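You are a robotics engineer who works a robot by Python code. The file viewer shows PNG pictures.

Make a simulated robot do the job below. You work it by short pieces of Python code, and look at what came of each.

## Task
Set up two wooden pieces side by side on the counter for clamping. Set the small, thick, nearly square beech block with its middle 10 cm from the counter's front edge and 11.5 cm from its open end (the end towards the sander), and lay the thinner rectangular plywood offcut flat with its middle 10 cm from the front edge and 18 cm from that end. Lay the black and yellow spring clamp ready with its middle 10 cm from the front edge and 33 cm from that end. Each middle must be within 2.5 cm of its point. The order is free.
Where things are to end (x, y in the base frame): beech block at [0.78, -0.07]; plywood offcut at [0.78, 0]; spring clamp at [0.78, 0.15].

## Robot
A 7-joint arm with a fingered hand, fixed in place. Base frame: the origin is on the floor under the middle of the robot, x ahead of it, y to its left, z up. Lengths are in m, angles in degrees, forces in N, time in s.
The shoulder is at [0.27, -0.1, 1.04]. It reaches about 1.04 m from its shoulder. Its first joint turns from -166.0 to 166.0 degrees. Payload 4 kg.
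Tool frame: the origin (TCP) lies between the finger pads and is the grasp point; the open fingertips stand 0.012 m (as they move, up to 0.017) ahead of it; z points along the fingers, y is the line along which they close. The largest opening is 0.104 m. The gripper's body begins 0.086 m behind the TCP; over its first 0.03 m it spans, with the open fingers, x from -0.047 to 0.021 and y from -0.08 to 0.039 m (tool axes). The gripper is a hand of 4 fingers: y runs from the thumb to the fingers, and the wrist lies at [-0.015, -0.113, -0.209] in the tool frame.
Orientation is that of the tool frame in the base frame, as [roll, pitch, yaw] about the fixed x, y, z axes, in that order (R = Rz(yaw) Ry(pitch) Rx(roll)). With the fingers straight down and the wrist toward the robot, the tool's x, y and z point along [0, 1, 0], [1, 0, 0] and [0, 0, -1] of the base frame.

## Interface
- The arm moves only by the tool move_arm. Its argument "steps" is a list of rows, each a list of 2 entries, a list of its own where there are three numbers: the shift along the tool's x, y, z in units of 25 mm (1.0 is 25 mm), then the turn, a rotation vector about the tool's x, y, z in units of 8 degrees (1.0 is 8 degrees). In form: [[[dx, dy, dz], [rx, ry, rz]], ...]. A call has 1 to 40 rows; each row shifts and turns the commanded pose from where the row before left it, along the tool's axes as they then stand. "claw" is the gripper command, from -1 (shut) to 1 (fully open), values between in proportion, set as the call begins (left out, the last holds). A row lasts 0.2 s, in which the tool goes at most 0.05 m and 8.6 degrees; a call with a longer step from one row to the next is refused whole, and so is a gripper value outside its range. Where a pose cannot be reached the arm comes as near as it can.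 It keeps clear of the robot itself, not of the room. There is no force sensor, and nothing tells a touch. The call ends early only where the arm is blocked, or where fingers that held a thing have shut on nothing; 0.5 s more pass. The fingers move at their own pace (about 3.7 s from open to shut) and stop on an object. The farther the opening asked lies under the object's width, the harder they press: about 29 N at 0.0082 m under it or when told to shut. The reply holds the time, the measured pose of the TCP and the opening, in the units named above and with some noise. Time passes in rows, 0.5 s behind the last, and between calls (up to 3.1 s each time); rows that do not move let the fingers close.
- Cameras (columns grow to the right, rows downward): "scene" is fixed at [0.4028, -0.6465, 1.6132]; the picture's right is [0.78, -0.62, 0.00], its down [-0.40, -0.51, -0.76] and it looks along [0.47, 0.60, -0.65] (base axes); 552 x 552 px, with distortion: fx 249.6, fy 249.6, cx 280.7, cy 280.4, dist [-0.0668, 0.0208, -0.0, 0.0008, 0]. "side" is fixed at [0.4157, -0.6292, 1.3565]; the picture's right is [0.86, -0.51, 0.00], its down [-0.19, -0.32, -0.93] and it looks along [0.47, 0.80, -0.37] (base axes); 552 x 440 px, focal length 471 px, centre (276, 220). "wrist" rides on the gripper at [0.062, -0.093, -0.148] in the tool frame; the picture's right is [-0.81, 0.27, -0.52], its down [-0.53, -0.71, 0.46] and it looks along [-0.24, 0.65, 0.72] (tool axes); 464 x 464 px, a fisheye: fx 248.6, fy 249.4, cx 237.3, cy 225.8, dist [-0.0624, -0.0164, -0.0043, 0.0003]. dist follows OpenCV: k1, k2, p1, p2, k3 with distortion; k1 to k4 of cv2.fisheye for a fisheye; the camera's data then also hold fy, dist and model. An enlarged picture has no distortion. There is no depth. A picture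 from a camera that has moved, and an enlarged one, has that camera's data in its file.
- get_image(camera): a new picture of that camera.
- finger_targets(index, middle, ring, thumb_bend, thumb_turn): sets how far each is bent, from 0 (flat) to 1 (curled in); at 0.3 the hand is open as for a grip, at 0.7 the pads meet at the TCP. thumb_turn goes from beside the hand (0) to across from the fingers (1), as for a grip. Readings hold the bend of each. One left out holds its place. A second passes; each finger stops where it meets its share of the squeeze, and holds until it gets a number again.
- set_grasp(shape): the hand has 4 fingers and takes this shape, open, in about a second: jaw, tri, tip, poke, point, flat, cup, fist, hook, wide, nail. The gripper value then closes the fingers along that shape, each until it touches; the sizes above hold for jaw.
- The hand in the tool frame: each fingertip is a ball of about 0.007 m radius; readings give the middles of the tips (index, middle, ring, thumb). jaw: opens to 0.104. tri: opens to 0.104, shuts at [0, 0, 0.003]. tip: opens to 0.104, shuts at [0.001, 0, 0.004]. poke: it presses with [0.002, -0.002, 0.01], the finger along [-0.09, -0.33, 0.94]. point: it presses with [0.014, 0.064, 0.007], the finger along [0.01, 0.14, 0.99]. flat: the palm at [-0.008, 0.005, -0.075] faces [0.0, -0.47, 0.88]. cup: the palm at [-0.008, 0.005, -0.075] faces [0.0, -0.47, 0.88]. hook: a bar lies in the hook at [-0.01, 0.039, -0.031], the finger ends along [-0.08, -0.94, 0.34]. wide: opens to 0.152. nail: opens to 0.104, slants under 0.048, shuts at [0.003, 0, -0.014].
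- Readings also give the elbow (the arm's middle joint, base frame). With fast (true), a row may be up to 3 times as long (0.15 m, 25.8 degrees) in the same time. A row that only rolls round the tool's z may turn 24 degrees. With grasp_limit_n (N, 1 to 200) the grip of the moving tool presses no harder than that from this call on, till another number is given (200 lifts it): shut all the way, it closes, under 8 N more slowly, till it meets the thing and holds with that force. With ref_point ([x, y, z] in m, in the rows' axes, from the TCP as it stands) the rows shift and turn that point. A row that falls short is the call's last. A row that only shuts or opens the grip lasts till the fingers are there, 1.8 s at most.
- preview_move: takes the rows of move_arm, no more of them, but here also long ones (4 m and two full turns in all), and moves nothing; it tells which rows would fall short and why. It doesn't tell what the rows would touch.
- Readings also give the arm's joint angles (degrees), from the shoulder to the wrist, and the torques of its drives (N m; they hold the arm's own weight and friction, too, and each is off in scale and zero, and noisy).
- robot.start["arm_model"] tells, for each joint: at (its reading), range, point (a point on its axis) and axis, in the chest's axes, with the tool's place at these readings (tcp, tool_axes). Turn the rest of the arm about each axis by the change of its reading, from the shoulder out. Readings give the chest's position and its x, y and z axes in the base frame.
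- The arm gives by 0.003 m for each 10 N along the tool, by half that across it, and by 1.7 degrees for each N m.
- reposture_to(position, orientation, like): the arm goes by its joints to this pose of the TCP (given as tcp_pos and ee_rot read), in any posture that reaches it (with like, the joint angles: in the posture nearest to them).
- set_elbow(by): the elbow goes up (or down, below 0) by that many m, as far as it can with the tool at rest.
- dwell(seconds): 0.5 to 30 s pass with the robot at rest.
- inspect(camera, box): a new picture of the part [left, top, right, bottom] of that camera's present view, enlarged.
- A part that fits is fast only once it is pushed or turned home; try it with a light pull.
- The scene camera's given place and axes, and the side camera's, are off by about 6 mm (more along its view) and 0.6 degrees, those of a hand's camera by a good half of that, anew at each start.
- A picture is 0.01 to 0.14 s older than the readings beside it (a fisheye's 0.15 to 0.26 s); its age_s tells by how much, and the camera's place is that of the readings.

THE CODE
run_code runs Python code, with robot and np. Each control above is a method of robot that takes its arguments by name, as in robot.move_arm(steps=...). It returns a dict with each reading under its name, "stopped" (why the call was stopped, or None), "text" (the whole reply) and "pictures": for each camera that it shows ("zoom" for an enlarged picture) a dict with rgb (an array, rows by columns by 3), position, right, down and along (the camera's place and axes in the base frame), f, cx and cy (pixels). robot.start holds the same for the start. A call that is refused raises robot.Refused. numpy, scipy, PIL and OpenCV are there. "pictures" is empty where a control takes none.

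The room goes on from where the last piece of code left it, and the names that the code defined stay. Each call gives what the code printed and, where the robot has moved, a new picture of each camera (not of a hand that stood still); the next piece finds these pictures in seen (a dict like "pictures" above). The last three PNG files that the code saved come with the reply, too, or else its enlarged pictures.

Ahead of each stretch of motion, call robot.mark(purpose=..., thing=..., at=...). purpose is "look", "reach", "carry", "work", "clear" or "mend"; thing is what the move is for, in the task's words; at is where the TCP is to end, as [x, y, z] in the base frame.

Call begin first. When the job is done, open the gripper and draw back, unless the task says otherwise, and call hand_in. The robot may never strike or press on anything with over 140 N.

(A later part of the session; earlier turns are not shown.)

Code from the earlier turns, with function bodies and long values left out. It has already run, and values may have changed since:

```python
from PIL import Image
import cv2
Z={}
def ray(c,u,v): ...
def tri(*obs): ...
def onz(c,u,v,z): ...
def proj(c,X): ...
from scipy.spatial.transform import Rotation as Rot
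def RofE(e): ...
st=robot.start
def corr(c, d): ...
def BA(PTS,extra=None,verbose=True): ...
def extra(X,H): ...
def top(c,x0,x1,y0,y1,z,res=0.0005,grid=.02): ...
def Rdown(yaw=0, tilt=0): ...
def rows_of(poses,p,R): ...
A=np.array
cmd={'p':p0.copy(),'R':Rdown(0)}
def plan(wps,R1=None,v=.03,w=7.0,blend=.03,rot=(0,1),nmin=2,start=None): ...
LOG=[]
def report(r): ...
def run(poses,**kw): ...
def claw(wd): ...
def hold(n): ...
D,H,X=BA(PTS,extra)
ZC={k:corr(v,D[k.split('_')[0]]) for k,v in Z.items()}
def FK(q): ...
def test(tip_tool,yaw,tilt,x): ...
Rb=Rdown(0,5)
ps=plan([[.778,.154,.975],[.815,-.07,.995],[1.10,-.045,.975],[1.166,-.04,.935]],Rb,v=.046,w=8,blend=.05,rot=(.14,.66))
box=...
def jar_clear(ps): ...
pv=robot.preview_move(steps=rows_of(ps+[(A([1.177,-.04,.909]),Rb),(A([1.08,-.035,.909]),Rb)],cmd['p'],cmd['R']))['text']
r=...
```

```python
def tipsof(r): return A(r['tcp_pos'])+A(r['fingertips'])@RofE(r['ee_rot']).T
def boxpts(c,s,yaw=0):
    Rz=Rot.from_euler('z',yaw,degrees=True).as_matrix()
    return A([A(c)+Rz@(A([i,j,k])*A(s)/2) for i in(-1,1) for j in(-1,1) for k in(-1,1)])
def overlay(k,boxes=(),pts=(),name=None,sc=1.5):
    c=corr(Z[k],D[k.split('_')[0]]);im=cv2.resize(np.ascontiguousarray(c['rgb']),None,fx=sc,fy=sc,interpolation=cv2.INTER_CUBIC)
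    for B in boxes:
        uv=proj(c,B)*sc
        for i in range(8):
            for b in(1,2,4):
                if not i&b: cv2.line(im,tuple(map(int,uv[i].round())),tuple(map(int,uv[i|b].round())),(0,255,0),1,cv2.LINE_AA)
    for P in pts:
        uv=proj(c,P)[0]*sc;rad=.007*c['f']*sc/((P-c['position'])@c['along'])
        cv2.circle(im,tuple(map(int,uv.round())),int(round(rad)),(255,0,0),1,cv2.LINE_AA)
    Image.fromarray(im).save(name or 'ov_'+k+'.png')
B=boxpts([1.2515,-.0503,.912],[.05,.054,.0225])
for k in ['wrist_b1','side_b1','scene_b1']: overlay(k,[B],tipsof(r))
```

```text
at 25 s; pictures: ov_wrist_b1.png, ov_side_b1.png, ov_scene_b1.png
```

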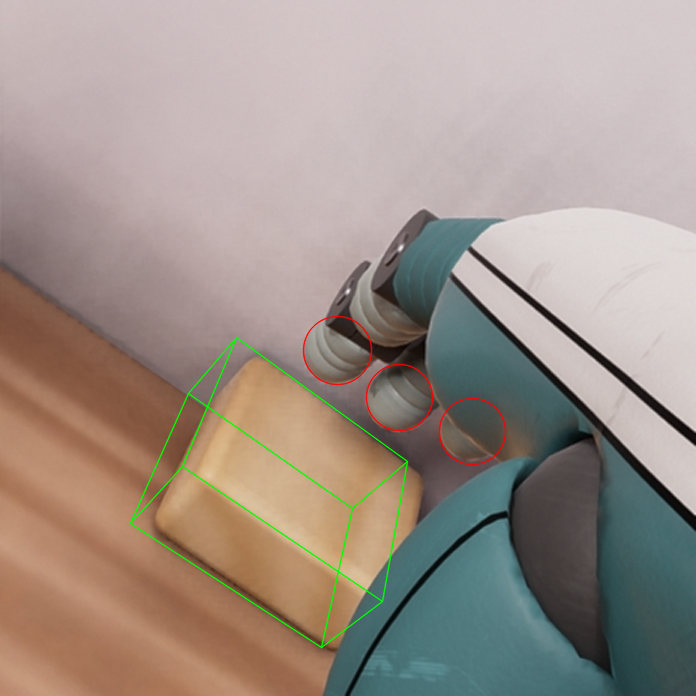

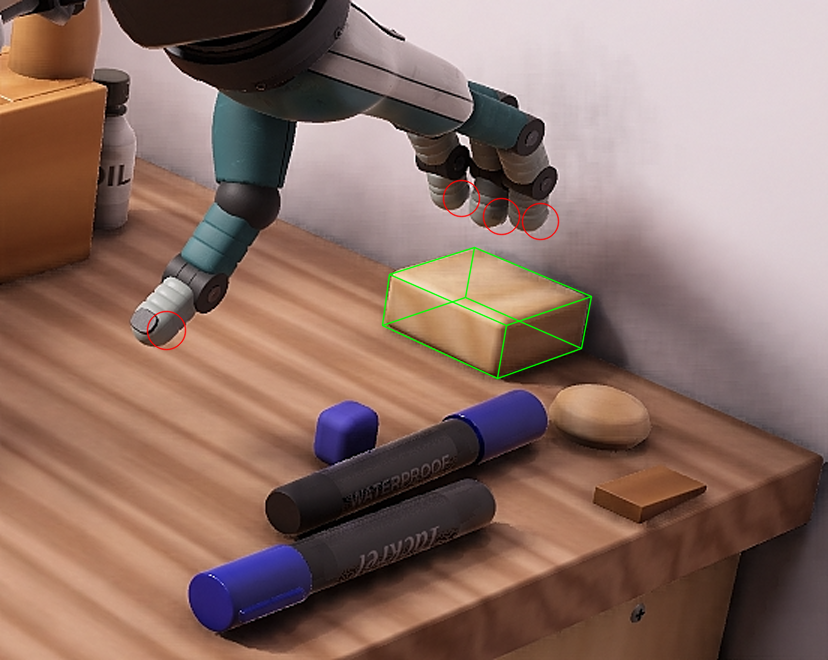

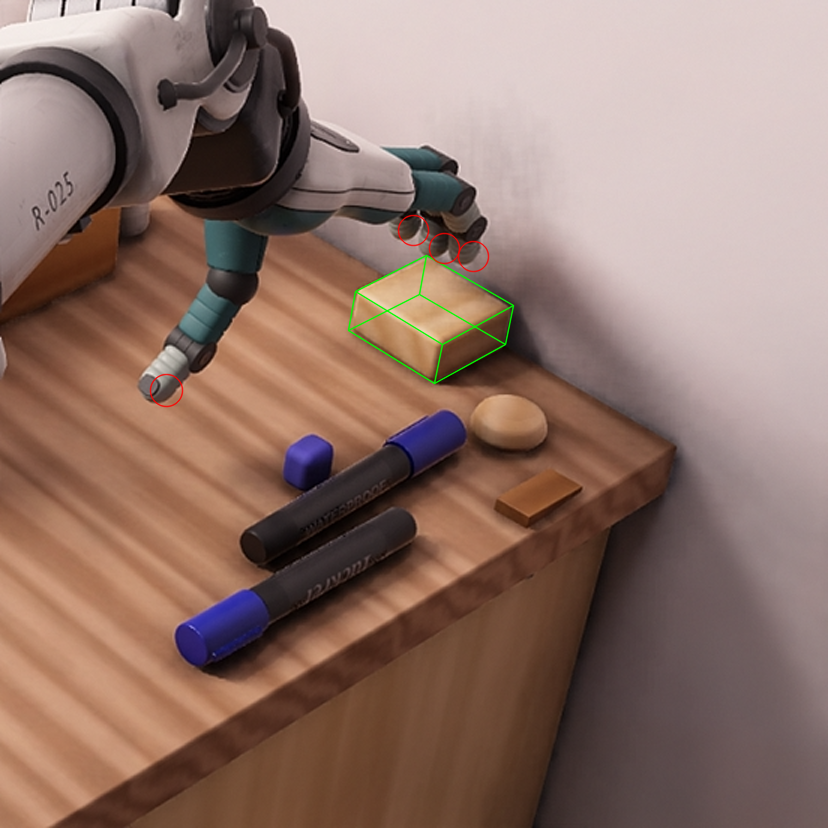

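```python
ps=plan([[1.173,-.0445,.922],[1.173,-.0445,.9065]],v=.01,blend=.01)
print(len(ps),robot.preview_move(steps=rows_of(ps,cmd['p'],cmd['R']))['text'])
r=run(ps)
Z['wrist_b2']=robot.inspect(camera='wrist',box=[190,120,330,260])['pictures']['zoom']
Z['side_b2']=robot.inspect(camera='side',box=[395,205,515,301])['pictures']['zoom']
```

```text
5 every row is in reach
fingertips at the last pose, as now bent (base frame): [[1.253, -0.04, 0.928], [1.254, -0.057, 0.927], [1.255, -0.074, 0.931], [1.088, -0.046, 0.914]]
stopped None t 26.5 tcp [ 1.1733 -0.0449  0.9097] err [ 0.0003 -0.0004  0.0032] roterr [ 0.1 -0.7  0.1] grip 0.1521
 bend [0.14, 0.15, 0.13, 0.0, 1.0] q [-163.2, -77.9, -108.1, 44.2, -90.7, 48.7, 33.7] tau [-0.37, 30.57, 6.67, -2.48, 0.02, -0.39, -0.06] elbow [0.679, -0.1857, 1.1167]
 tips tool [[0.0065, 0.0814, -0.0141], [-0.0123, 0.0838, -0.0138], [-0.0277, 0.0834, -0.0164], [0.0002, -0.0835, -0.0147]]
 tips base [[1.2529, -0.0383, 0.9318], [1.2553, -0.0571, 0.9317], [1.2547, -0.0725, 0.9343], [1.0888, -0.0449, 0.916]]
at 27 s; pictures: scene, wrist, side, 087_zoom.png, 088_zoom.png
```

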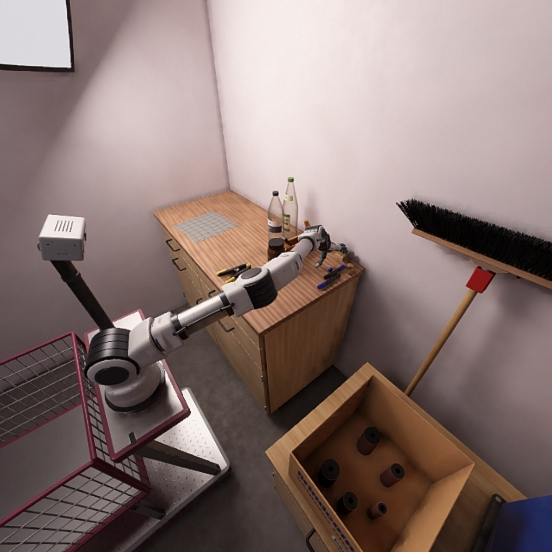

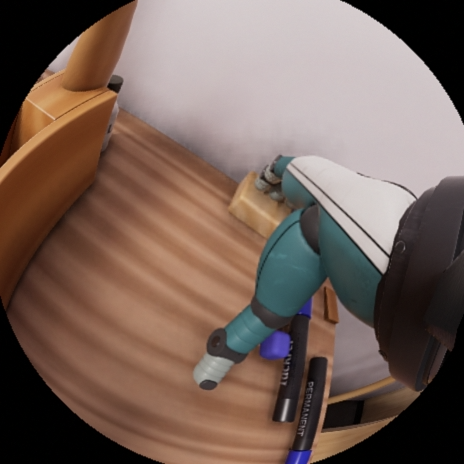

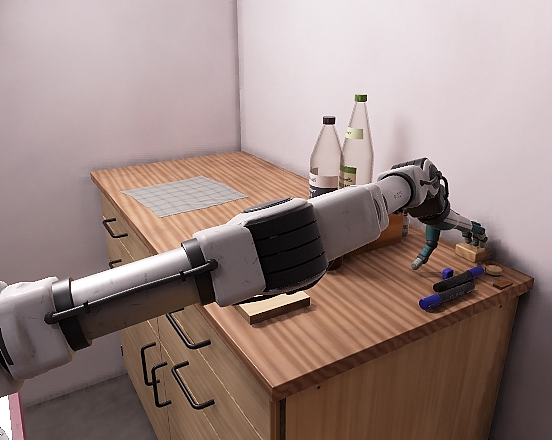

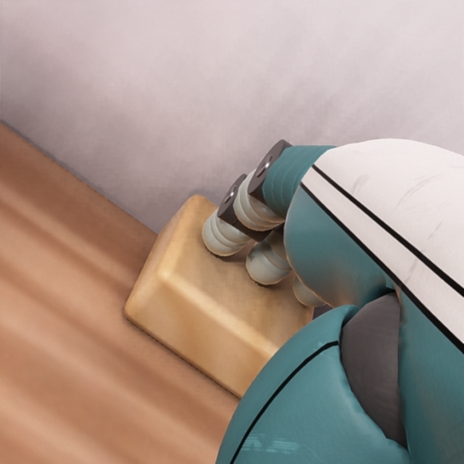

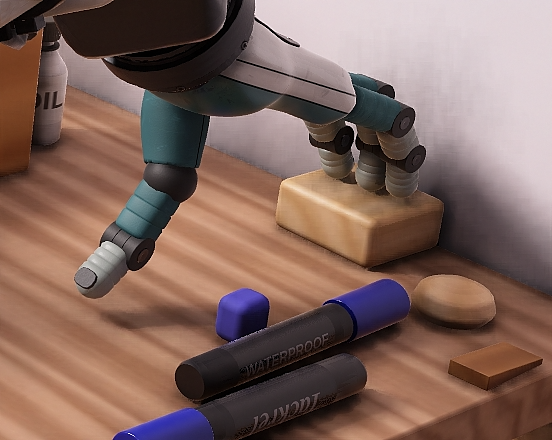

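```python
W=corr(seen['wrist'],D['wrist'])
print('cube',onz(W,275,346,.91),'left edge',onz(W,260,350,.905),onz(W,266,340,.916))
print('marker',onz(W,284,410,.91),onz(W,302,310,.91))
print('plane side bottom',onz(W,95,185,.9),onz(W,40,250,.9))
W0=corr(LOG[0]['pictures']['wrist'],D['wrist']) if LOG[0]['pictures'] else None
if W0: print('jar base',[onz(W0,u,v,.903) for u,v in [(283,315),(278,335),(284,356),(300,364)]])
print('jar cap',[onz(ZC['side_bot'],u,v,1.033) for u,v in [(171,268),(249,266)]])
piv=A([-.006,.083,-.014])
def drag_poses(dxy,yaw1,n=11):
    p0_=cmd['p']+cmd['R']@piv;out=[]
    for t in np.linspace(0,1,n+1)[1:]:
        u=t*t*(3-2*t);R=Rdown(yaw1*u,5);out.append((p0_+A([dxy[0],dxy[1],0])*u-R@piv,R))
    return out
ps=drag_poses([-.097,.014],8)
for p,R in ps: print(p,'cam',p+R@A([.062,-.093,-.148]),'thumb',p+R@A([0,-.0835,-.0147]))
print(robot.preview_move(steps=rows_of(ps+[(A([1.16,-.033,.945]),Rdown(8,3)),(A([1.16,-.033,.915]),Rdown(8,3))],cmd['p'],cmd['R']))['text'])
```

```text
cube [ 1.1278 -0.0953  0.91  ] left edge [ 1.1225 -0.0864  0.905 ] [ 1.1268 -0.0819  0.916 ]
marker [ 1.0787 -0.1163  0.91  ] [ 1.1691 -0.1182  0.91  ]
plane side bottom [1.1736 0.0755 0.9   ] [1.1053 0.076  0.9   ]
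jar cap [array([0.9262, 0.1062, 1.033 ]), array([0.9888, 0.0749, 1.033 ])]
[ 1.1707 -0.0444  0.9065] cam [1.065  0.0172 1.0458] thumb [ 1.0863 -0.0447  0.9139]
[ 1.1645 -0.0443  0.9065] cam [1.0582 0.0164 1.0458] thumb [ 1.08   -0.0453  0.9139]
[ 1.1552 -0.044   0.9065] cam [1.0481 0.0153 1.0458] thumb [ 1.0707 -0.0462  0.9139]
[ 1.1437 -0.0437  0.9065] cam [1.0356 0.0138 1.0458] thumb [ 1.0593 -0.0473  0.9139]
[ 1.1309 -0.0434  0.9065] cam [1.0218 0.0122 1.0458] thumb [ 1.0466 -0.0485  0.9139]
[ 1.1177 -0.043   0.9065] cam [1.0076 0.0104 1.0458] thumb [ 1.0335 -0.0497  0.9139]
[ 1.105  -0.0427  0.9065] cam [0.9939 0.0087 1.0458] thumb [ 1.0209 -0.0509  0.9139]
[ 1.0936 -0.0424  0.9065] cam [0.9816 0.0072 1.0458] thumb [ 1.0096 -0.052   0.9139]
[ 1.0844 -0.0421  0.9065] cam [0.9718 0.006  1.0458] thumb [ 1.0006 -0.0529  0.9139]
[ 1.0782 -0.042   0.9065] cam [0.9652 0.0051 1.0458] thumb [ 0.9945 -0.0534  0.9139]
[ 1.076  -0.0419  0.9065] cam [0.9628 0.0048 1.0458] thumb [ 0.9923 -0.0537  0.9139]
every row is in reach
fingertips at the last pose, as now bent (base frame): [[1.239, -0.017, 0.933], [1.243, -0.035, 0.934], [1.246, -0.051, 0.937], [1.076, -0.046, 0.926]]
at 27 s; pictures: scene, wrist, side
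```

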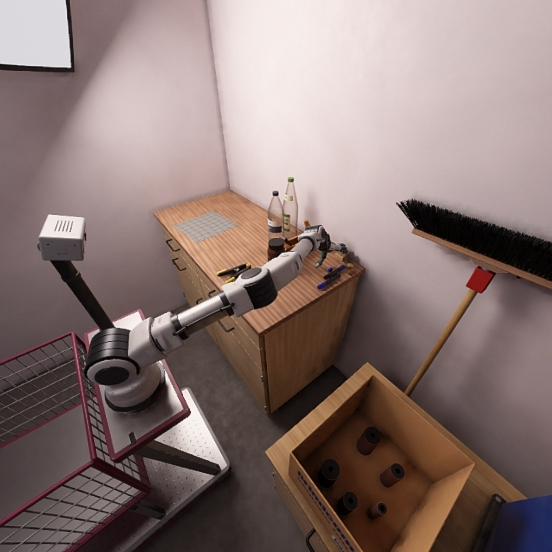

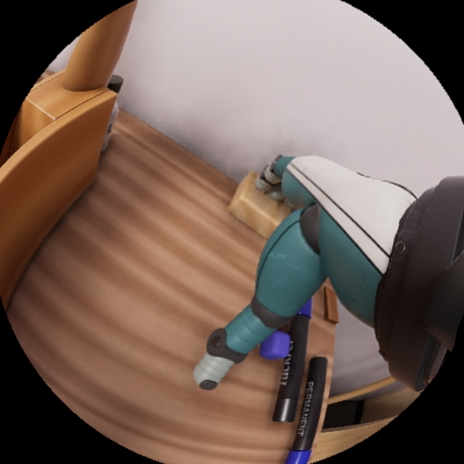

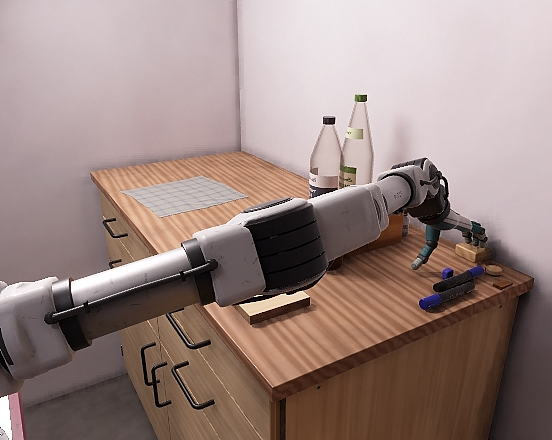

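```python
robot.mark(purpose='work',thing='beech block',at=[1.076,-.042,.908])
r=run(ps)
Z['wrist_b3']=robot.inspect(camera='wrist',box=[190,120,330,260])['pictures']['zoom']
Z['side_b3']=robot.inspect(camera='side',box=[375,210,495,306])['pictures']['zoom']
Z['scene_b3']=robot.inspect(camera='scene',box=[295,230,365,300])['pictures']['zoom']
```

```text
stopped None t 28.9 tcp [ 1.0771 -0.043   0.9068] err [ 0.0011 -0.0011  0.0003] roterr [ 0.01 -0.1  -0.2 ] grip 0.1519
 bend [0.14, 0.16, 0.13, 0.0, 1.0] q [-148.5, -70.3, -108.5, 76.2, -96.0, 44.2, 46.6] tau [-0.42, 28.76, 10.94, -4.32, -0.3, -0.57, -0.02] elbow [0.6331, -0.2789, 1.172]
 tips tool [[0.0065, 0.0814, -0.0141], [-0.0109, 0.0829, -0.0124], [-0.0277, 0.0834, -0.0164], [0.0002, -0.0835, -0.0147]]
 tips base [[1.1553, -0.0257, 0.9281], [1.1593, -0.0427, 0.9265], [1.1617, -0.0594, 0.9305], [0.9934, -0.0543, 0.914]]
at 29 s; pictures: scene, wrist, side, 093_zoom.png, 094_zoom.png, 095_zoom.png
```

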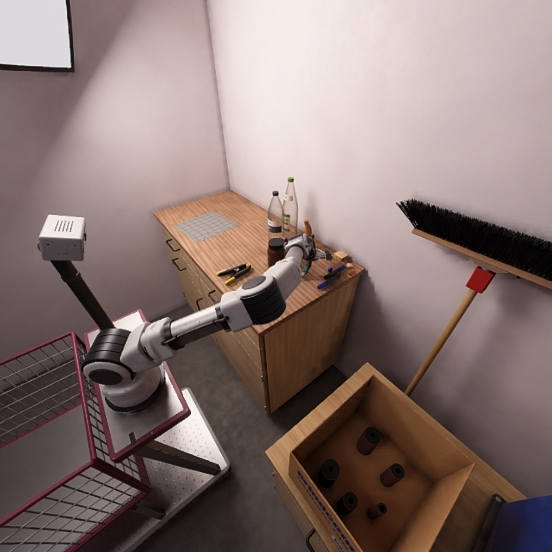

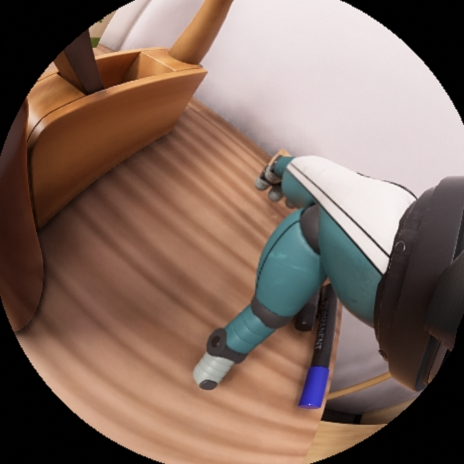

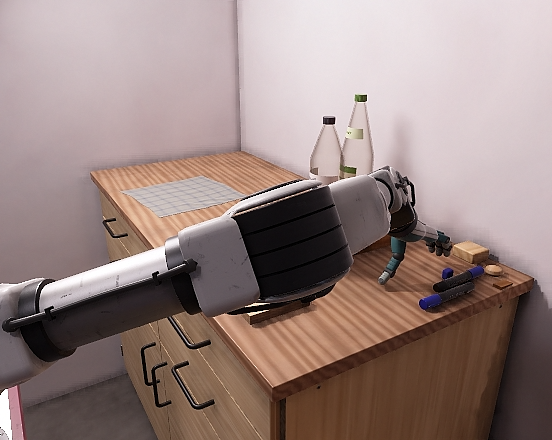

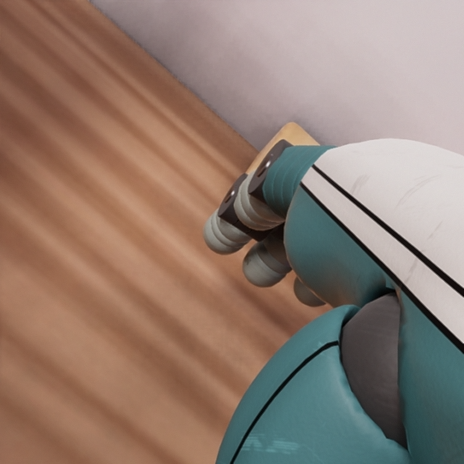

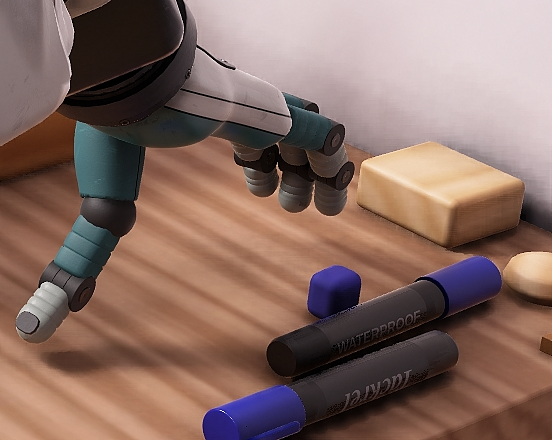

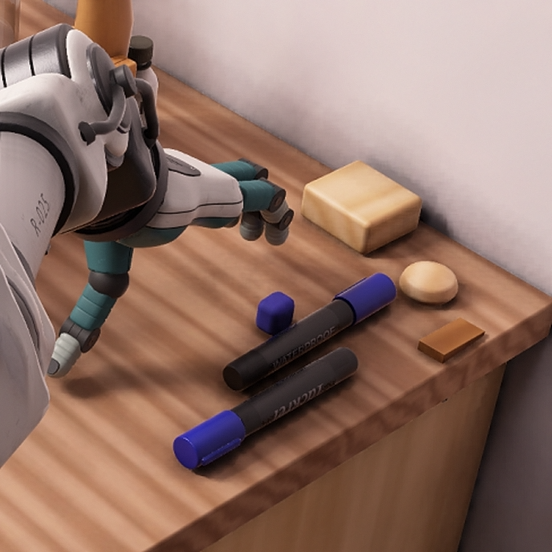

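```python
Z['side_block2']=robot.inspect(camera='side',box=[410,220,540,330])['pictures']['zoom']
Z['scene_block2']=robot.inspect(camera='scene',box=[305,235,375,305])['pictures']['zoom']
for k in ['side_block2','scene_block2']: overlay(k,[B],tipsof(r))
Image.fromarray(np.hstack([Z['scene_block']['rgb'][80:260,190:400],Z['scene_block2']['rgb'][80:260,190:400]])).resize((1260,540),Image.BICUBIC).save('cmp.png')
```

```text
at 29 s; pictures: ov_side_block2.png, ov_scene_block2.png, cmp.png
```

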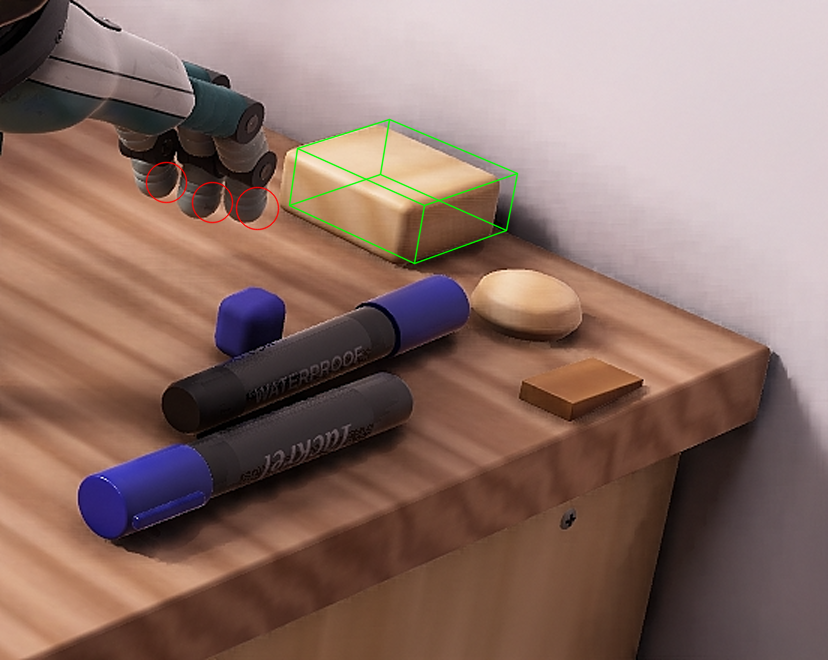

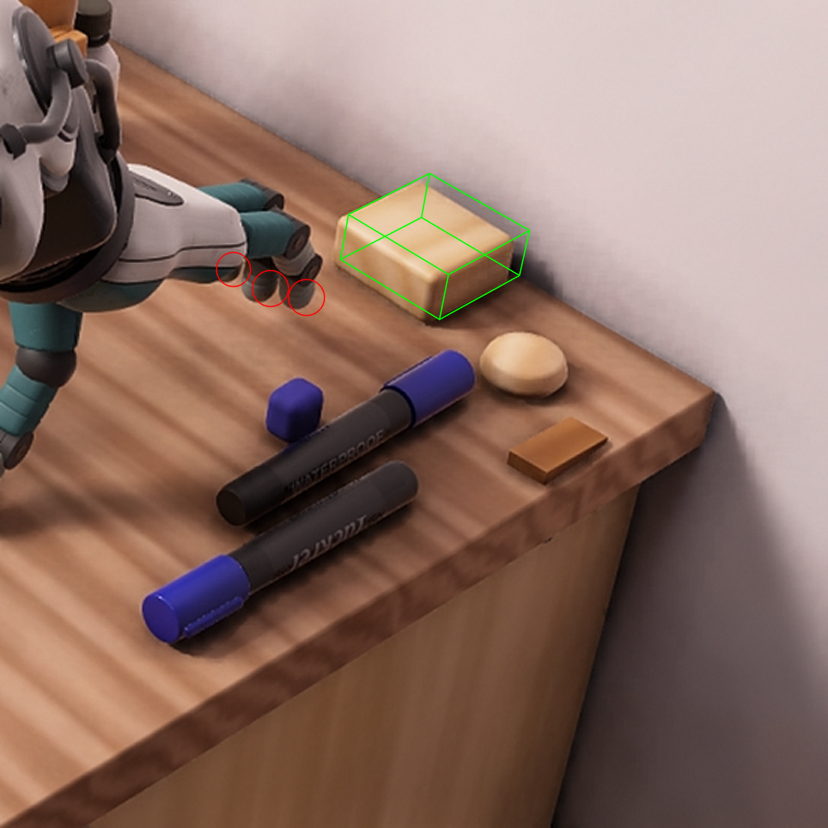

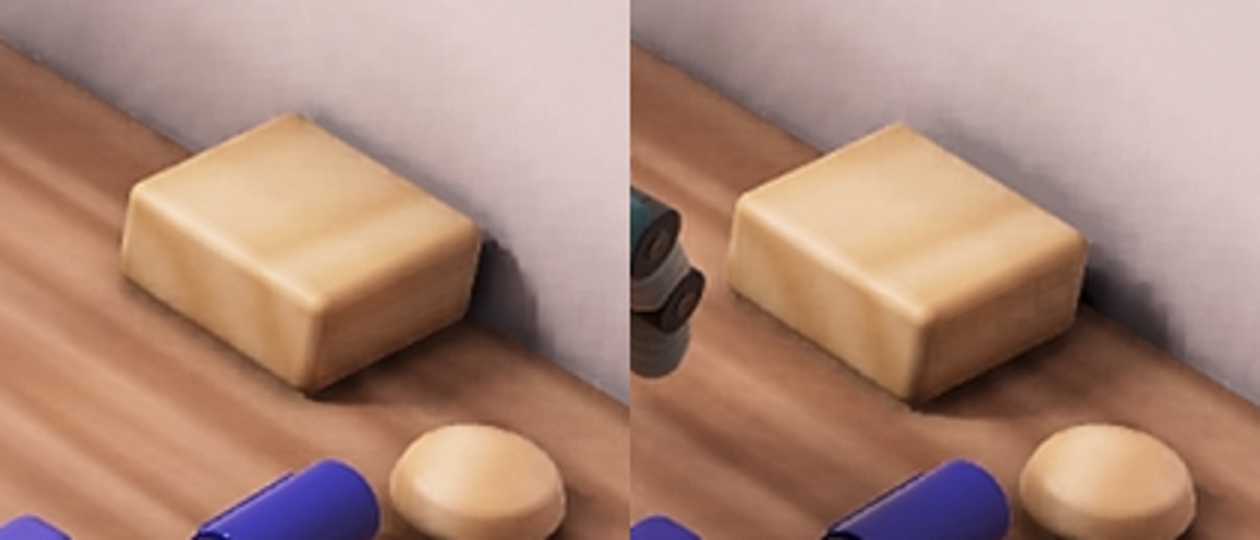

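```python
piv=A([-.0022,.0823,-.0132])
R15=Rdown(0,15)
robot.mark(purpose='mend',thing='beech block',at=list(A([1.255,-.053,.93])-R15@piv))
r=run(plan([[1.125,-.046,.936]],Rdown(4,7),v=.022))
r=robot.finger_targets(thumb_turn=0.1);report(r)
tt=A(r['fingertips']);print('tip heights over the pivot at 15 deg',((tt-piv)@R15.T))
```

```text
stopped None t 30.1 tcp [ 1.125  -0.0492  0.9373] err [ 0.     -0.0032  0.0013] roterr [0.39 0.23 0.  ] grip 0.1519
 bend [0.14, 0.16, 0.13, 0.0, 1.0] q [-153.7, -71.7, -107.6, 63.5, -92.9, 46.4, 41.4] tau [-0.27, 30.79, 9.62, -3.43, -0.43, -0.85, 0.07] elbow [0.6497, -0.2464, 1.1631]
 tips tool [[0.0065, 0.0814, -0.0141], [-0.0109, 0.0829, -0.0124], [-0.0277, 0.0834, -0.0164], [0.0002, -0.0835, -0.0147]]
 tips base [[1.2035, -0.0374, 0.961], [1.2064, -0.0546, 0.9594], [1.2076, -0.0714, 0.9633], [1.0405, -0.0549, 0.942]]
stopped None t 31.3 tcp [ 1.1249 -0.0493  0.9371] err [-0.0001 -0.0033  0.0011] roterr [0.39 0.13 0.  ] grip 0.1537
 bend [0.14, 0.16, 0.13, 0.0, 0.91] q [-153.6, -71.7, -107.7, 63.7, -93.1, 46.3, 41.6] tau [-0.37, 30.94, 10.03, -3.86, -0.36, -0.82, 0.01] elbow [0.648, -0.2457, 1.1615]
 tips tool [[0.0065, 0.0814, -0.0141], [-0.0109, 0.0829, -0.0124], [-0.0277, 0.0834, -0.0164], [0.0265, -0.0854, -0.0182]]
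 tips base [[1.2034, -0.0375, 0.9609], [1.2063, -0.0547, 0.9593], [1.2075, -0.0715, 0.9632], [1.0363, -0.029, 0.9451]]
tip heights over the pivot at 15 deg [[-0.0011  0.0087  0.0006]
 [ 0.0008 -0.0087 -0.0006]
 [ 0.0002 -0.0255  0.0034]
 [-0.1633  0.0287 -0.0386]]
at 31 s; pictures: scene, wrist, side
```

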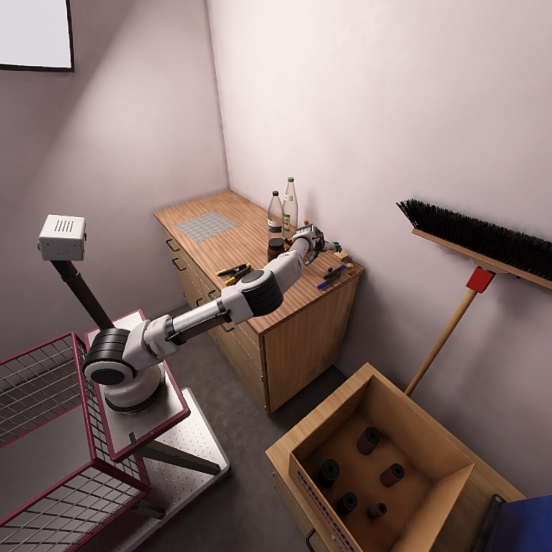

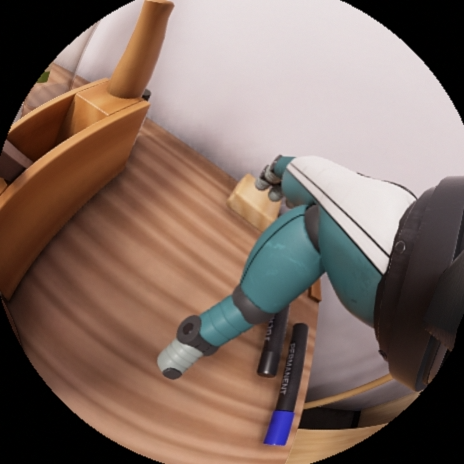

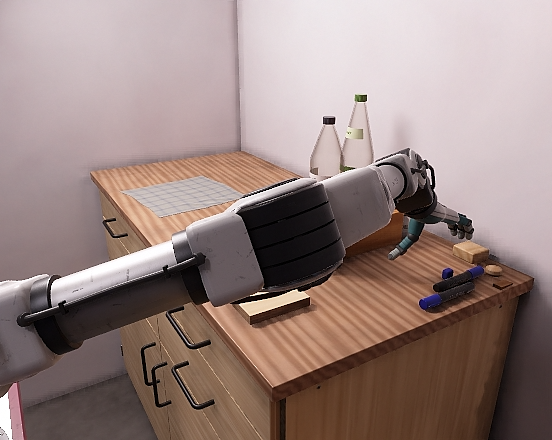

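```python
print(robot.preview_move(steps=[[[0,0,0],[0,0,0]]])['text'])
print(r['text'])
g=robot.get_image(camera='wrist')
```

```text
every row is in reach
fingertips at the last pose, as now bent (base frame): [[1.204, -0.036, 0.96], [1.206, -0.053, 0.959], [1.208, -0.07, 0.963], [1.036, -0.027, 0.944]]
time_s: 31.3
tcp_pos: [1.1249, -0.0493, 0.9371]
ee_rot: [173.1, -0.4, 94.0]
grip_width: 0.1537
shape: fingers
bend: [0.14, 0.16, 0.13, 0.0, 0.91]
fingertips: [[0.0065, 0.0814, -0.0141], [-0.0109, 0.0829, -0.0124], [-0.0277, 0.0834, -0.0164], [0.0265, -0.0854, -0.0182]]
joint angles: [-153.6, -71.7, -107.7, 63.7, -93.1, 46.3, 41.6]
joint torques: [-0.37, 30.94, 10.03, -3.86, -0.36, -0.82, 0.01]
elbow: [0.648, -0.2457, 1.1615]
chest position: [0.2718, -0.0013, 1.0391]
chest axes: [[1.0, 0.0, -0.0021], [0.0, 1.0, 0.0011], [0.0021, -0.0011, 1.0]]
at 31 s; pictures: scene, wrist, side
```

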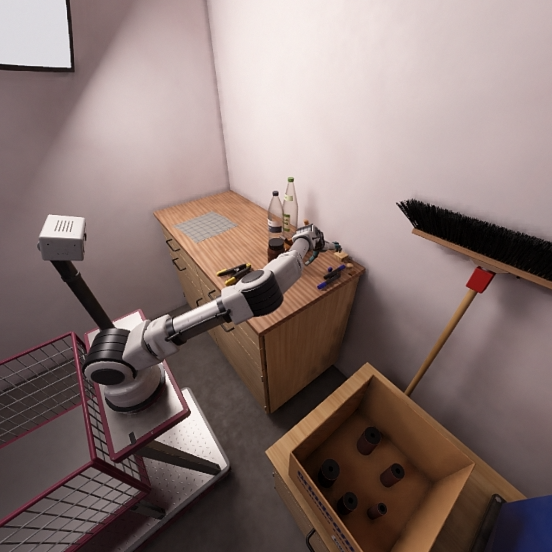

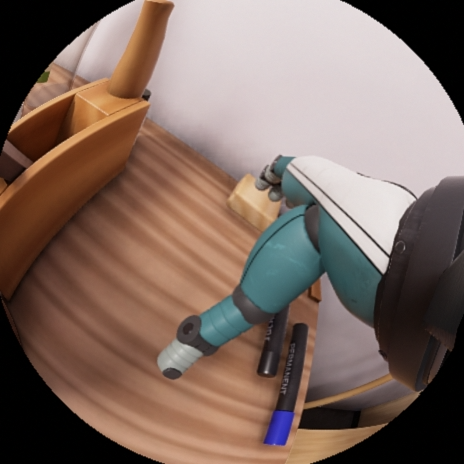

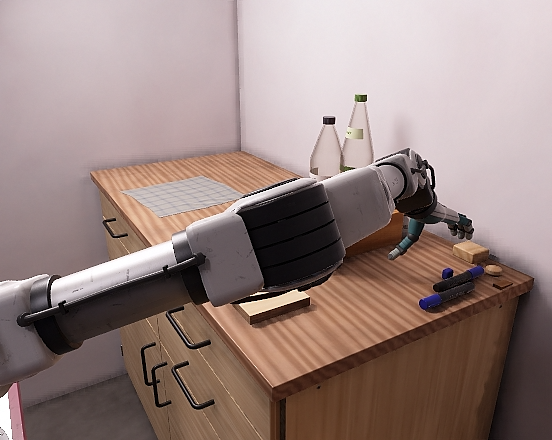

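```python
Rh=Rdown(2,9)
ps=plan([A([1.25,-.052,.953])-Rh@piv],Rh,v=.015)
print(len(ps),robot.preview_move(steps=rows_of(ps,cmd['p'],cmd['R']))['text'])
r=run(ps)
tt=A(r['fingertips']);print('tip heights over the pivot at 15 deg',((tt-piv)@R15.T))
Z['wrist_b4']=robot.inspect(camera='wrist',box=[190,120,330,260])['pictures']['zoom']
B=boxpts([1.247,-.054,.9125],[.05,.054,.024])
overlay('wrist_b4',[B],tipsof(r))
```

```text
5 every row is in reach
fingertips at the last pose, as now bent (base frame): [[1.249, -0.045, 0.954], [1.25, -0.062, 0.953], [1.251, -0.079, 0.957], [1.083, -0.031, 0.932]]
stopped None t 32.8 tcp [ 1.1714 -0.0556  0.928 ] err [ 0.0007 -0.003   0.0009] roterr [0.09 0.2  0.  ] grip 0.1585
 bend [0.14, 0.16, 0.13, 0.0, 0.66] q [-159.7, -75.9, -107.9, 49.9, -92.4, 45.4, 35.5] tau [0.16, 33.48, 8.36, -3.22, -0.32, -0.95, 0.02] elbow [0.6703, -0.2058, 1.1304]
 tips tool [[0.0065, 0.0814, -0.0141], [-0.0109, 0.0829, -0.0124], [-0.0277, 0.0834, -0.0164], [0.0608, -0.0807, -0.0318]]
 tips base [[1.2494, -0.0464, 0.9544], [1.2518, -0.0637, 0.9529], [1.2522, -0.0805, 0.9569], [1.0847, 0.0022, 0.9472]]
tip heights over the pivot at 15 deg [[-0.0011  0.0087  0.0006]
 [ 0.0008 -0.0087 -0.0006]
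 [ 0.0002 -0.0255  0.0034]
 [-0.1623  0.063  -0.0242]]
at 33 s; pictures: scene, wrist, side, ov_wrist_b4.png
```

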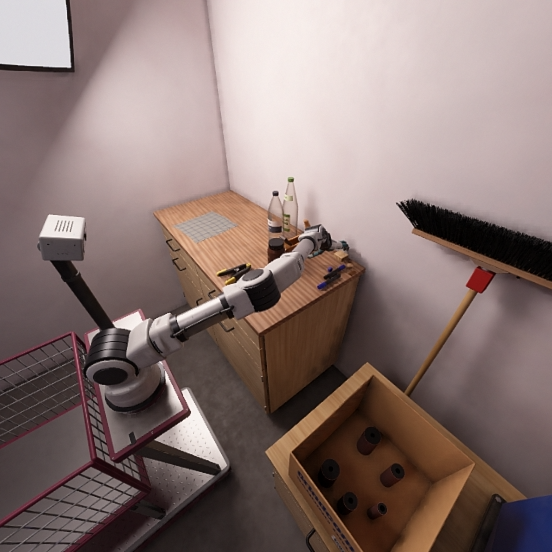

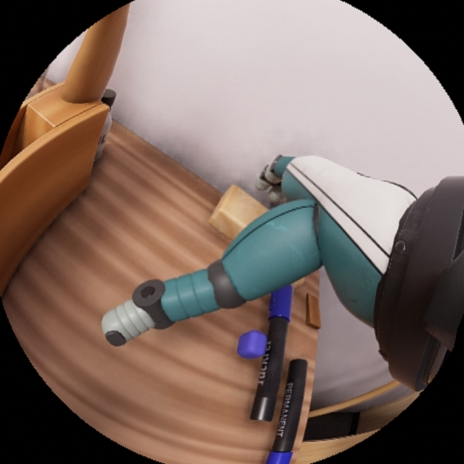

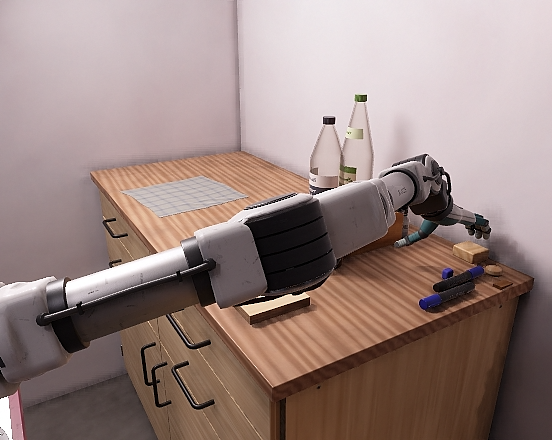

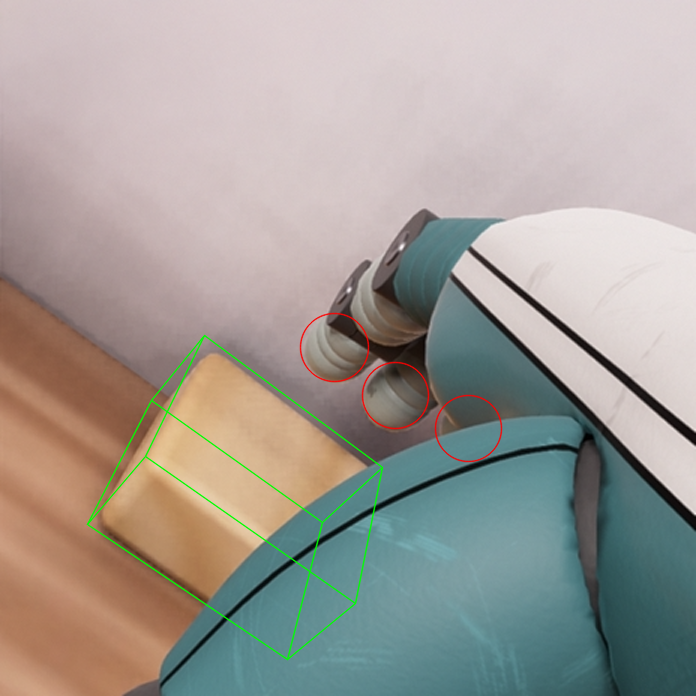

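```python
a,b,c=A([0.0002,-0.0835,-0.0147]),A([0.0265,-0.0854,-0.0182]),A([0.0608,-0.0807,-0.0318])
n=np.cross(b-a,c-a);n/=np.linalg.norm(n)
O=np.linalg.solve(A([b-a,c-a,n]),A([(b@b-a@a)/2,(c@c-a@a)/2,n@a]))
ang=np.arccos((b-O)@(c-O)/np.linalg.norm(b-O)**2);print(O,np.linalg.norm(a-O),np.degrees(ang))
R10=Rdown(2,10)
for tt_ in [.66,.5,.4,.3,.2,.1]:
    P=O+Rot.from_rotvec(n*ang*(.66-tt_)/.25).apply(c-O)
    print(tt_,P,A([1.253,-.055,.917])+R10@(P-piv),A([1.16,-.041,.917])+Rdown(9,10)@(P-piv))
```

```text
[ 0.0075 -0.0212 -0.0948] 0.1017566191249444 21.062208241408253
0.66 [ 0.0608 -0.0807 -0.0318] [1.0871 0.0022 0.907 ] [ 0.9884 -0.0044  0.907 ]
0.5 [ 0.0793 -0.0734 -0.0451] [1.0914 0.0209 0.9214] [0.9903 0.0146 0.9214]
0.4 [ 0.0889 -0.0674 -0.0548] [1.0953 0.0306 0.932 ] [0.993  0.0247 0.932 ]
0.3 [ 0.0967 -0.0604 -0.0654] [1.1001 0.0386 0.9437] [0.9968 0.0333 0.9437]
0.2 [ 0.1026 -0.0525 -0.0767] [1.1057 0.0447 0.9561] [1.0016 0.04   0.9561]
0.1 [ 0.1065 -0.0439 -0.0883] [1.1119 0.0488 0.9691] [1.0073 0.0448 0.9691]
at 33 s; pictures: none, as the robot has not moved
```

```python
robot.mark(purpose='work',thing='beech block',at=list(A([1.16,-.041,.93])-Rdown(9,10)@piv))
o=R10@piv
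ps=plan([A([1.251,-.053,.918])-o],R10,v=.009)
ps2=plan([A([1.231,-.051,.918])-o],R10,v=.006,start=ps[-1])
print(len(ps),len(ps2),robot.preview_move(steps=rows_of(ps+ps2,cmd['p'],cmd['R']))['text'])
r=run(ps+ps2)
Z['wrist_b5']=robot.inspect(camera='wrist',box=[190,120,330,260])['pictures']['zoom']
Z['side_b5']=robot.inspect(camera='side',box=[395,205,515,301])['pictures']['zoom']
```

```text
6 5 every row is in reach
fingertips at the last pose, as now bent (base frame): [[1.23, -0.044, 0.919], [1.231, -0.061, 0.918], [1.232, -0.078, 0.922], [1.064, 0.004, 0.908]]
stopped None t 35.5 tcp [ 1.1532 -0.0551  0.8956] err [ 0.001  -0.0036  0.0049] roterr [ 0.15 -1.4  -0.  ] grip 0.1689
 bend [0.11, 0.12, 0.11, 0.0, 0.24] q [-155.7, -75.1, -111.6, 60.6, -100.7, 40.2, 48.1] tau [-0.59, 23.97, 6.3, -1.21, 0.93, 1.0, -0.09] elbow [0.6647, -0.2371, 1.1346]
 tips tool [[0.0057, 0.0861, -0.0171], [-0.0108, 0.0883, -0.0175], [-0.0268, 0.0864, -0.0198], [0.0979, -0.0607, -0.079]]
 tips base [[1.234, -0.0466, 0.9294], [1.2366, -0.0631, 0.9302], [1.2349, -0.0791, 0.932], [1.0747, 0.04, 0.9612]]
at 35 s; pictures: scene, wrist, side, 111_zoom.png, 112_zoom.png
```

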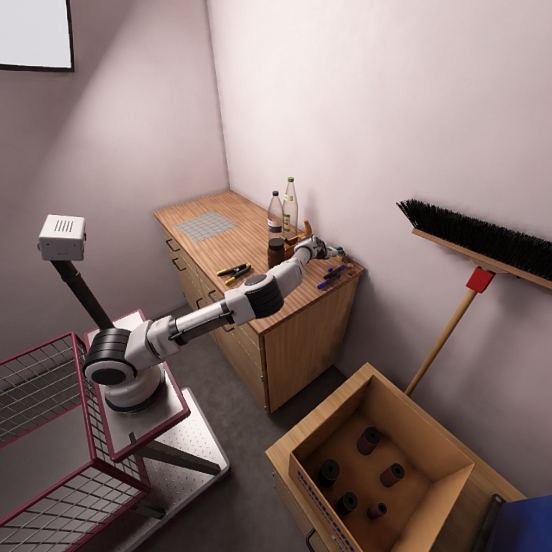

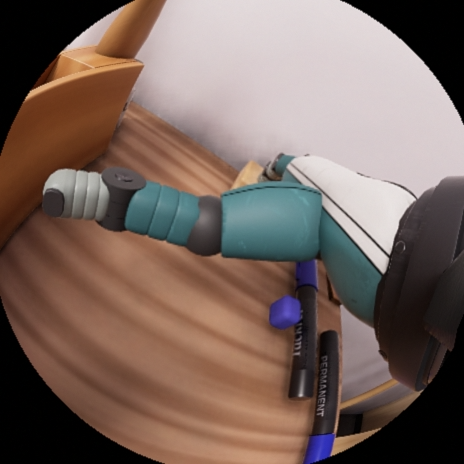

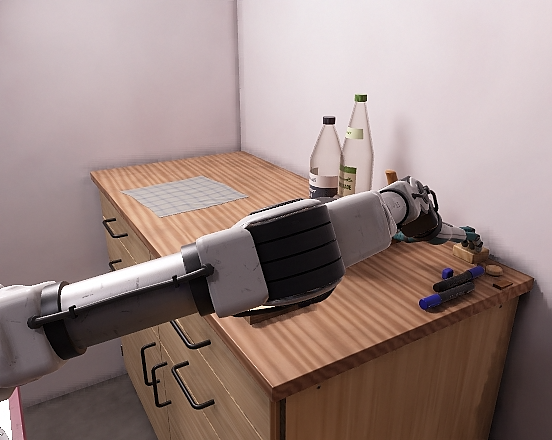

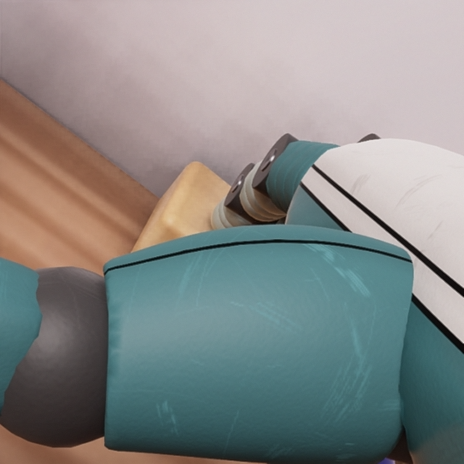

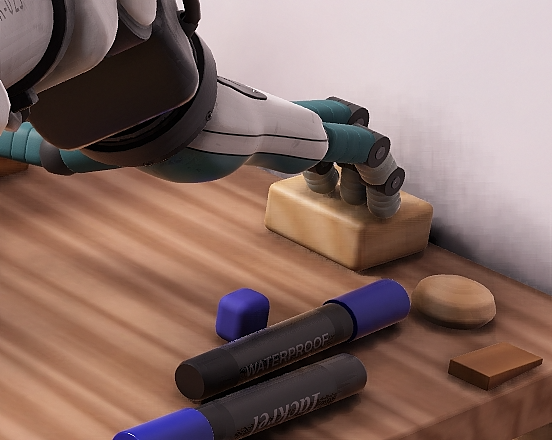

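```python
Z['side_block3']=robot.inspect(camera='side',box=[410,220,540,330])['pictures']['zoom']
Z['scene_block3']=robot.inspect(camera='scene',box=[305,235,375,305])['pictures']['zoom']
Image.fromarray(np.vstack([np.hstack([Z[k]['rgb'][70:240,190:400] for k in['scene_block','scene_block2','scene_block3']]),np.hstack([Z[k]['rgb'][30:200,160:370] for k in['side_block','side_block2','side_block3']])])).resize((1575,850),Image.BICUBIC).save('cmp.png')
def greg(q):
    p,R,pts,ax=FK(q);cols=[]
    for P,nj in [(pts[3],3),(pts[5],5),(pts[6],6),(p,7)]:
        cols.append([ax[j]@np.cross(P-pts[j],[0,0,9.81]) if j<nj else 0 for j in range(7)])
    return np.hstack([A(cols).T,np.eye(7)])
free=[st]+[l for l in LOG if l['time_s'] not in (26.5,35.5)]
G=np.vstack([greg(l['joint angles']) for l in free]);T_=np.concatenate([l['joint torques'] for l in free]);wt=np.tile([1,1,1,1,4,4,8],len(free))
gm=np.linalg.lstsq(G*wt[:,None],T_*wt,rcond=None)[0];print(gm,(G@gm-T_).reshape(-1,7).std(0))
def force(l,P=None):
    p,R,pts,ax=FK(l['joint angles']);P=tipsof(l)[:2].mean(0) if P is None else P
    J=A([np.cross(ax[j],P-pts[j]) for j in range(7)]);e=A(l['joint torques'])-greg(l['joint angles'])@gm;w=A([1,1,1,1,4,4,8])
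    F=np.linalg.lstsq(-J*w[:,None],e*w,rcond=None)[0];return F.round(1),(e+J@F).round(2)
for l in LOG[-7:]: print(l['time_s'],force(l))
```

```text
[ 3.7497  0.7711  1.5409  0.1116 -0.2253  0.4634  0.473   0.2801  0.0739
 -0.1006 -0.0017] [0.2611 0.3911 0.2587 0.3073 0.0452 0.0782 0.0423]
25.2 (array([0.1, 0.1, 0.5]), array([ 0.31, -0.03,  0.16,  0.36,  0.05, -0.04,  0.06]))
26.5 (array([-1.3, -0.4,  3.8]), array([ 0.15,  0.13, -0.38,  0.09,  0.03, -0.03, -0.04]))
28.9 (array([-0.2, -0. ,  0.5]), array([-0.2 , -0.22,  0.47, -0.52,  0.02,  0.07, -0.03]))
30.1 (array([-1.3, -0.1,  0.6]), array([ 0.  ,  0.06, -0.14,  0.55, -0.06, -0.01,  0.06]))
31.3 (array([-0.6, -0.2,  0.2]), array([-0.02, -0.04,  0.08,  0.02, -0.01,  0.01,  0.  ]))
32.8 (array([-0.3,  0.1, -0.1]), array([ 0.26,  0.17, -0.47,  0.45,  0.02, -0.05,  0.  ]))
35.5 (array([ 3.6, -0.1,  8.8]), array([-0.09, -0.15,  0.46, -0.61,  0.11,  0.02,  0.01]))
at 35 s; pictures: cmp.png
```

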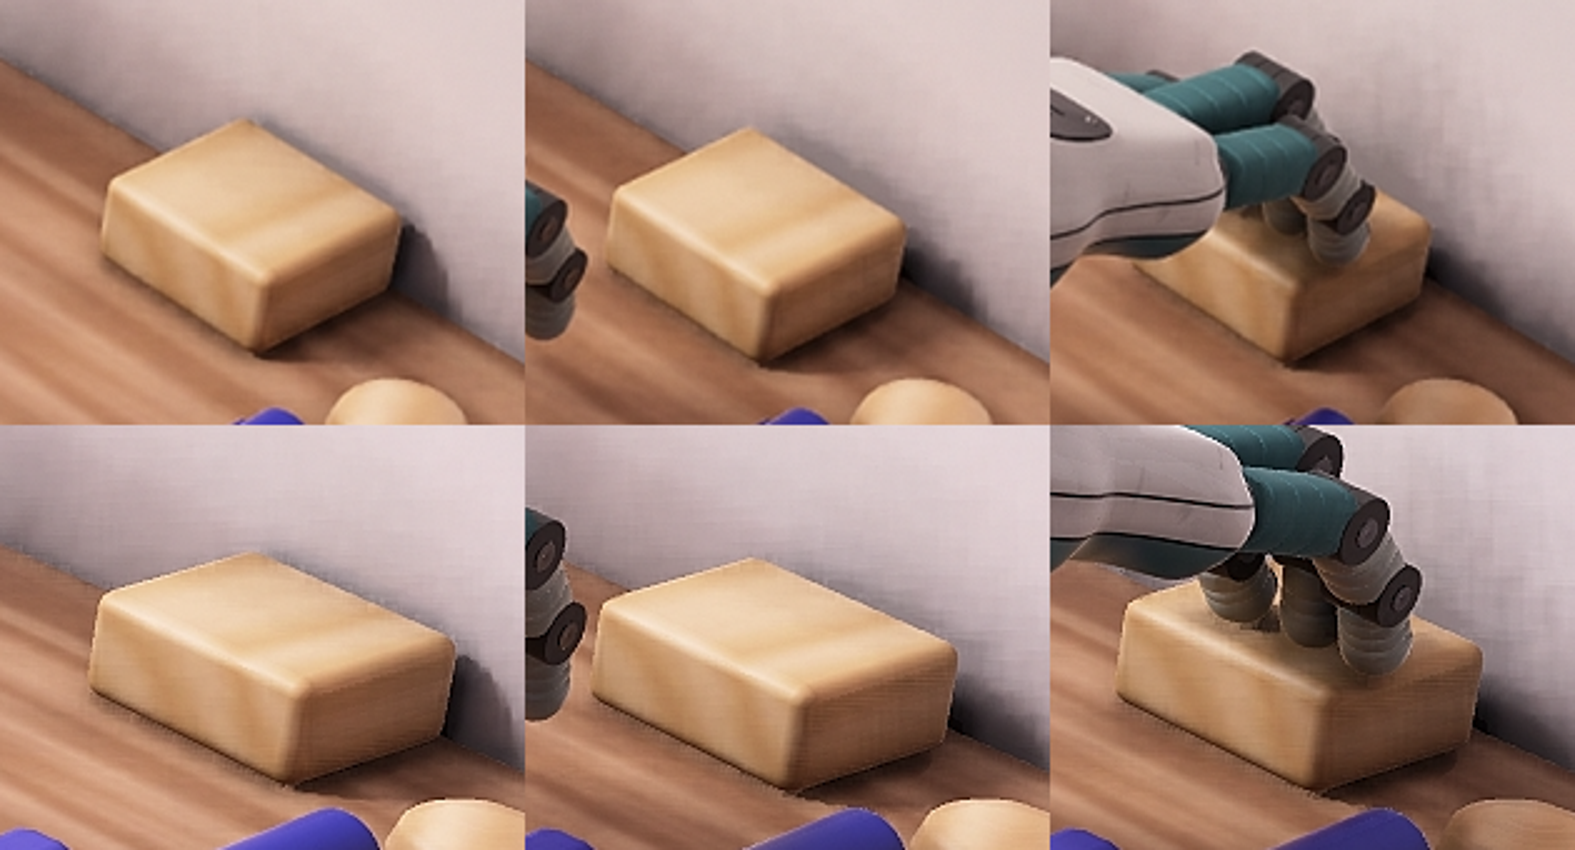

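```python
Z['side_w1']=robot.inspect(camera='side',box=[480,250,552,308])['pictures']['zoom']
Z['scene_w1']=robot.inspect(camera='scene',box=[300,255,420,385])['pictures']['zoom']
Z['side_w2']=robot.inspect(camera='side',box=[205,110,280,170])['pictures']['zoom']
```

```text
at 35 s; pictures: 116_zoom.png, 117_zoom.png, 118_zoom.png
```

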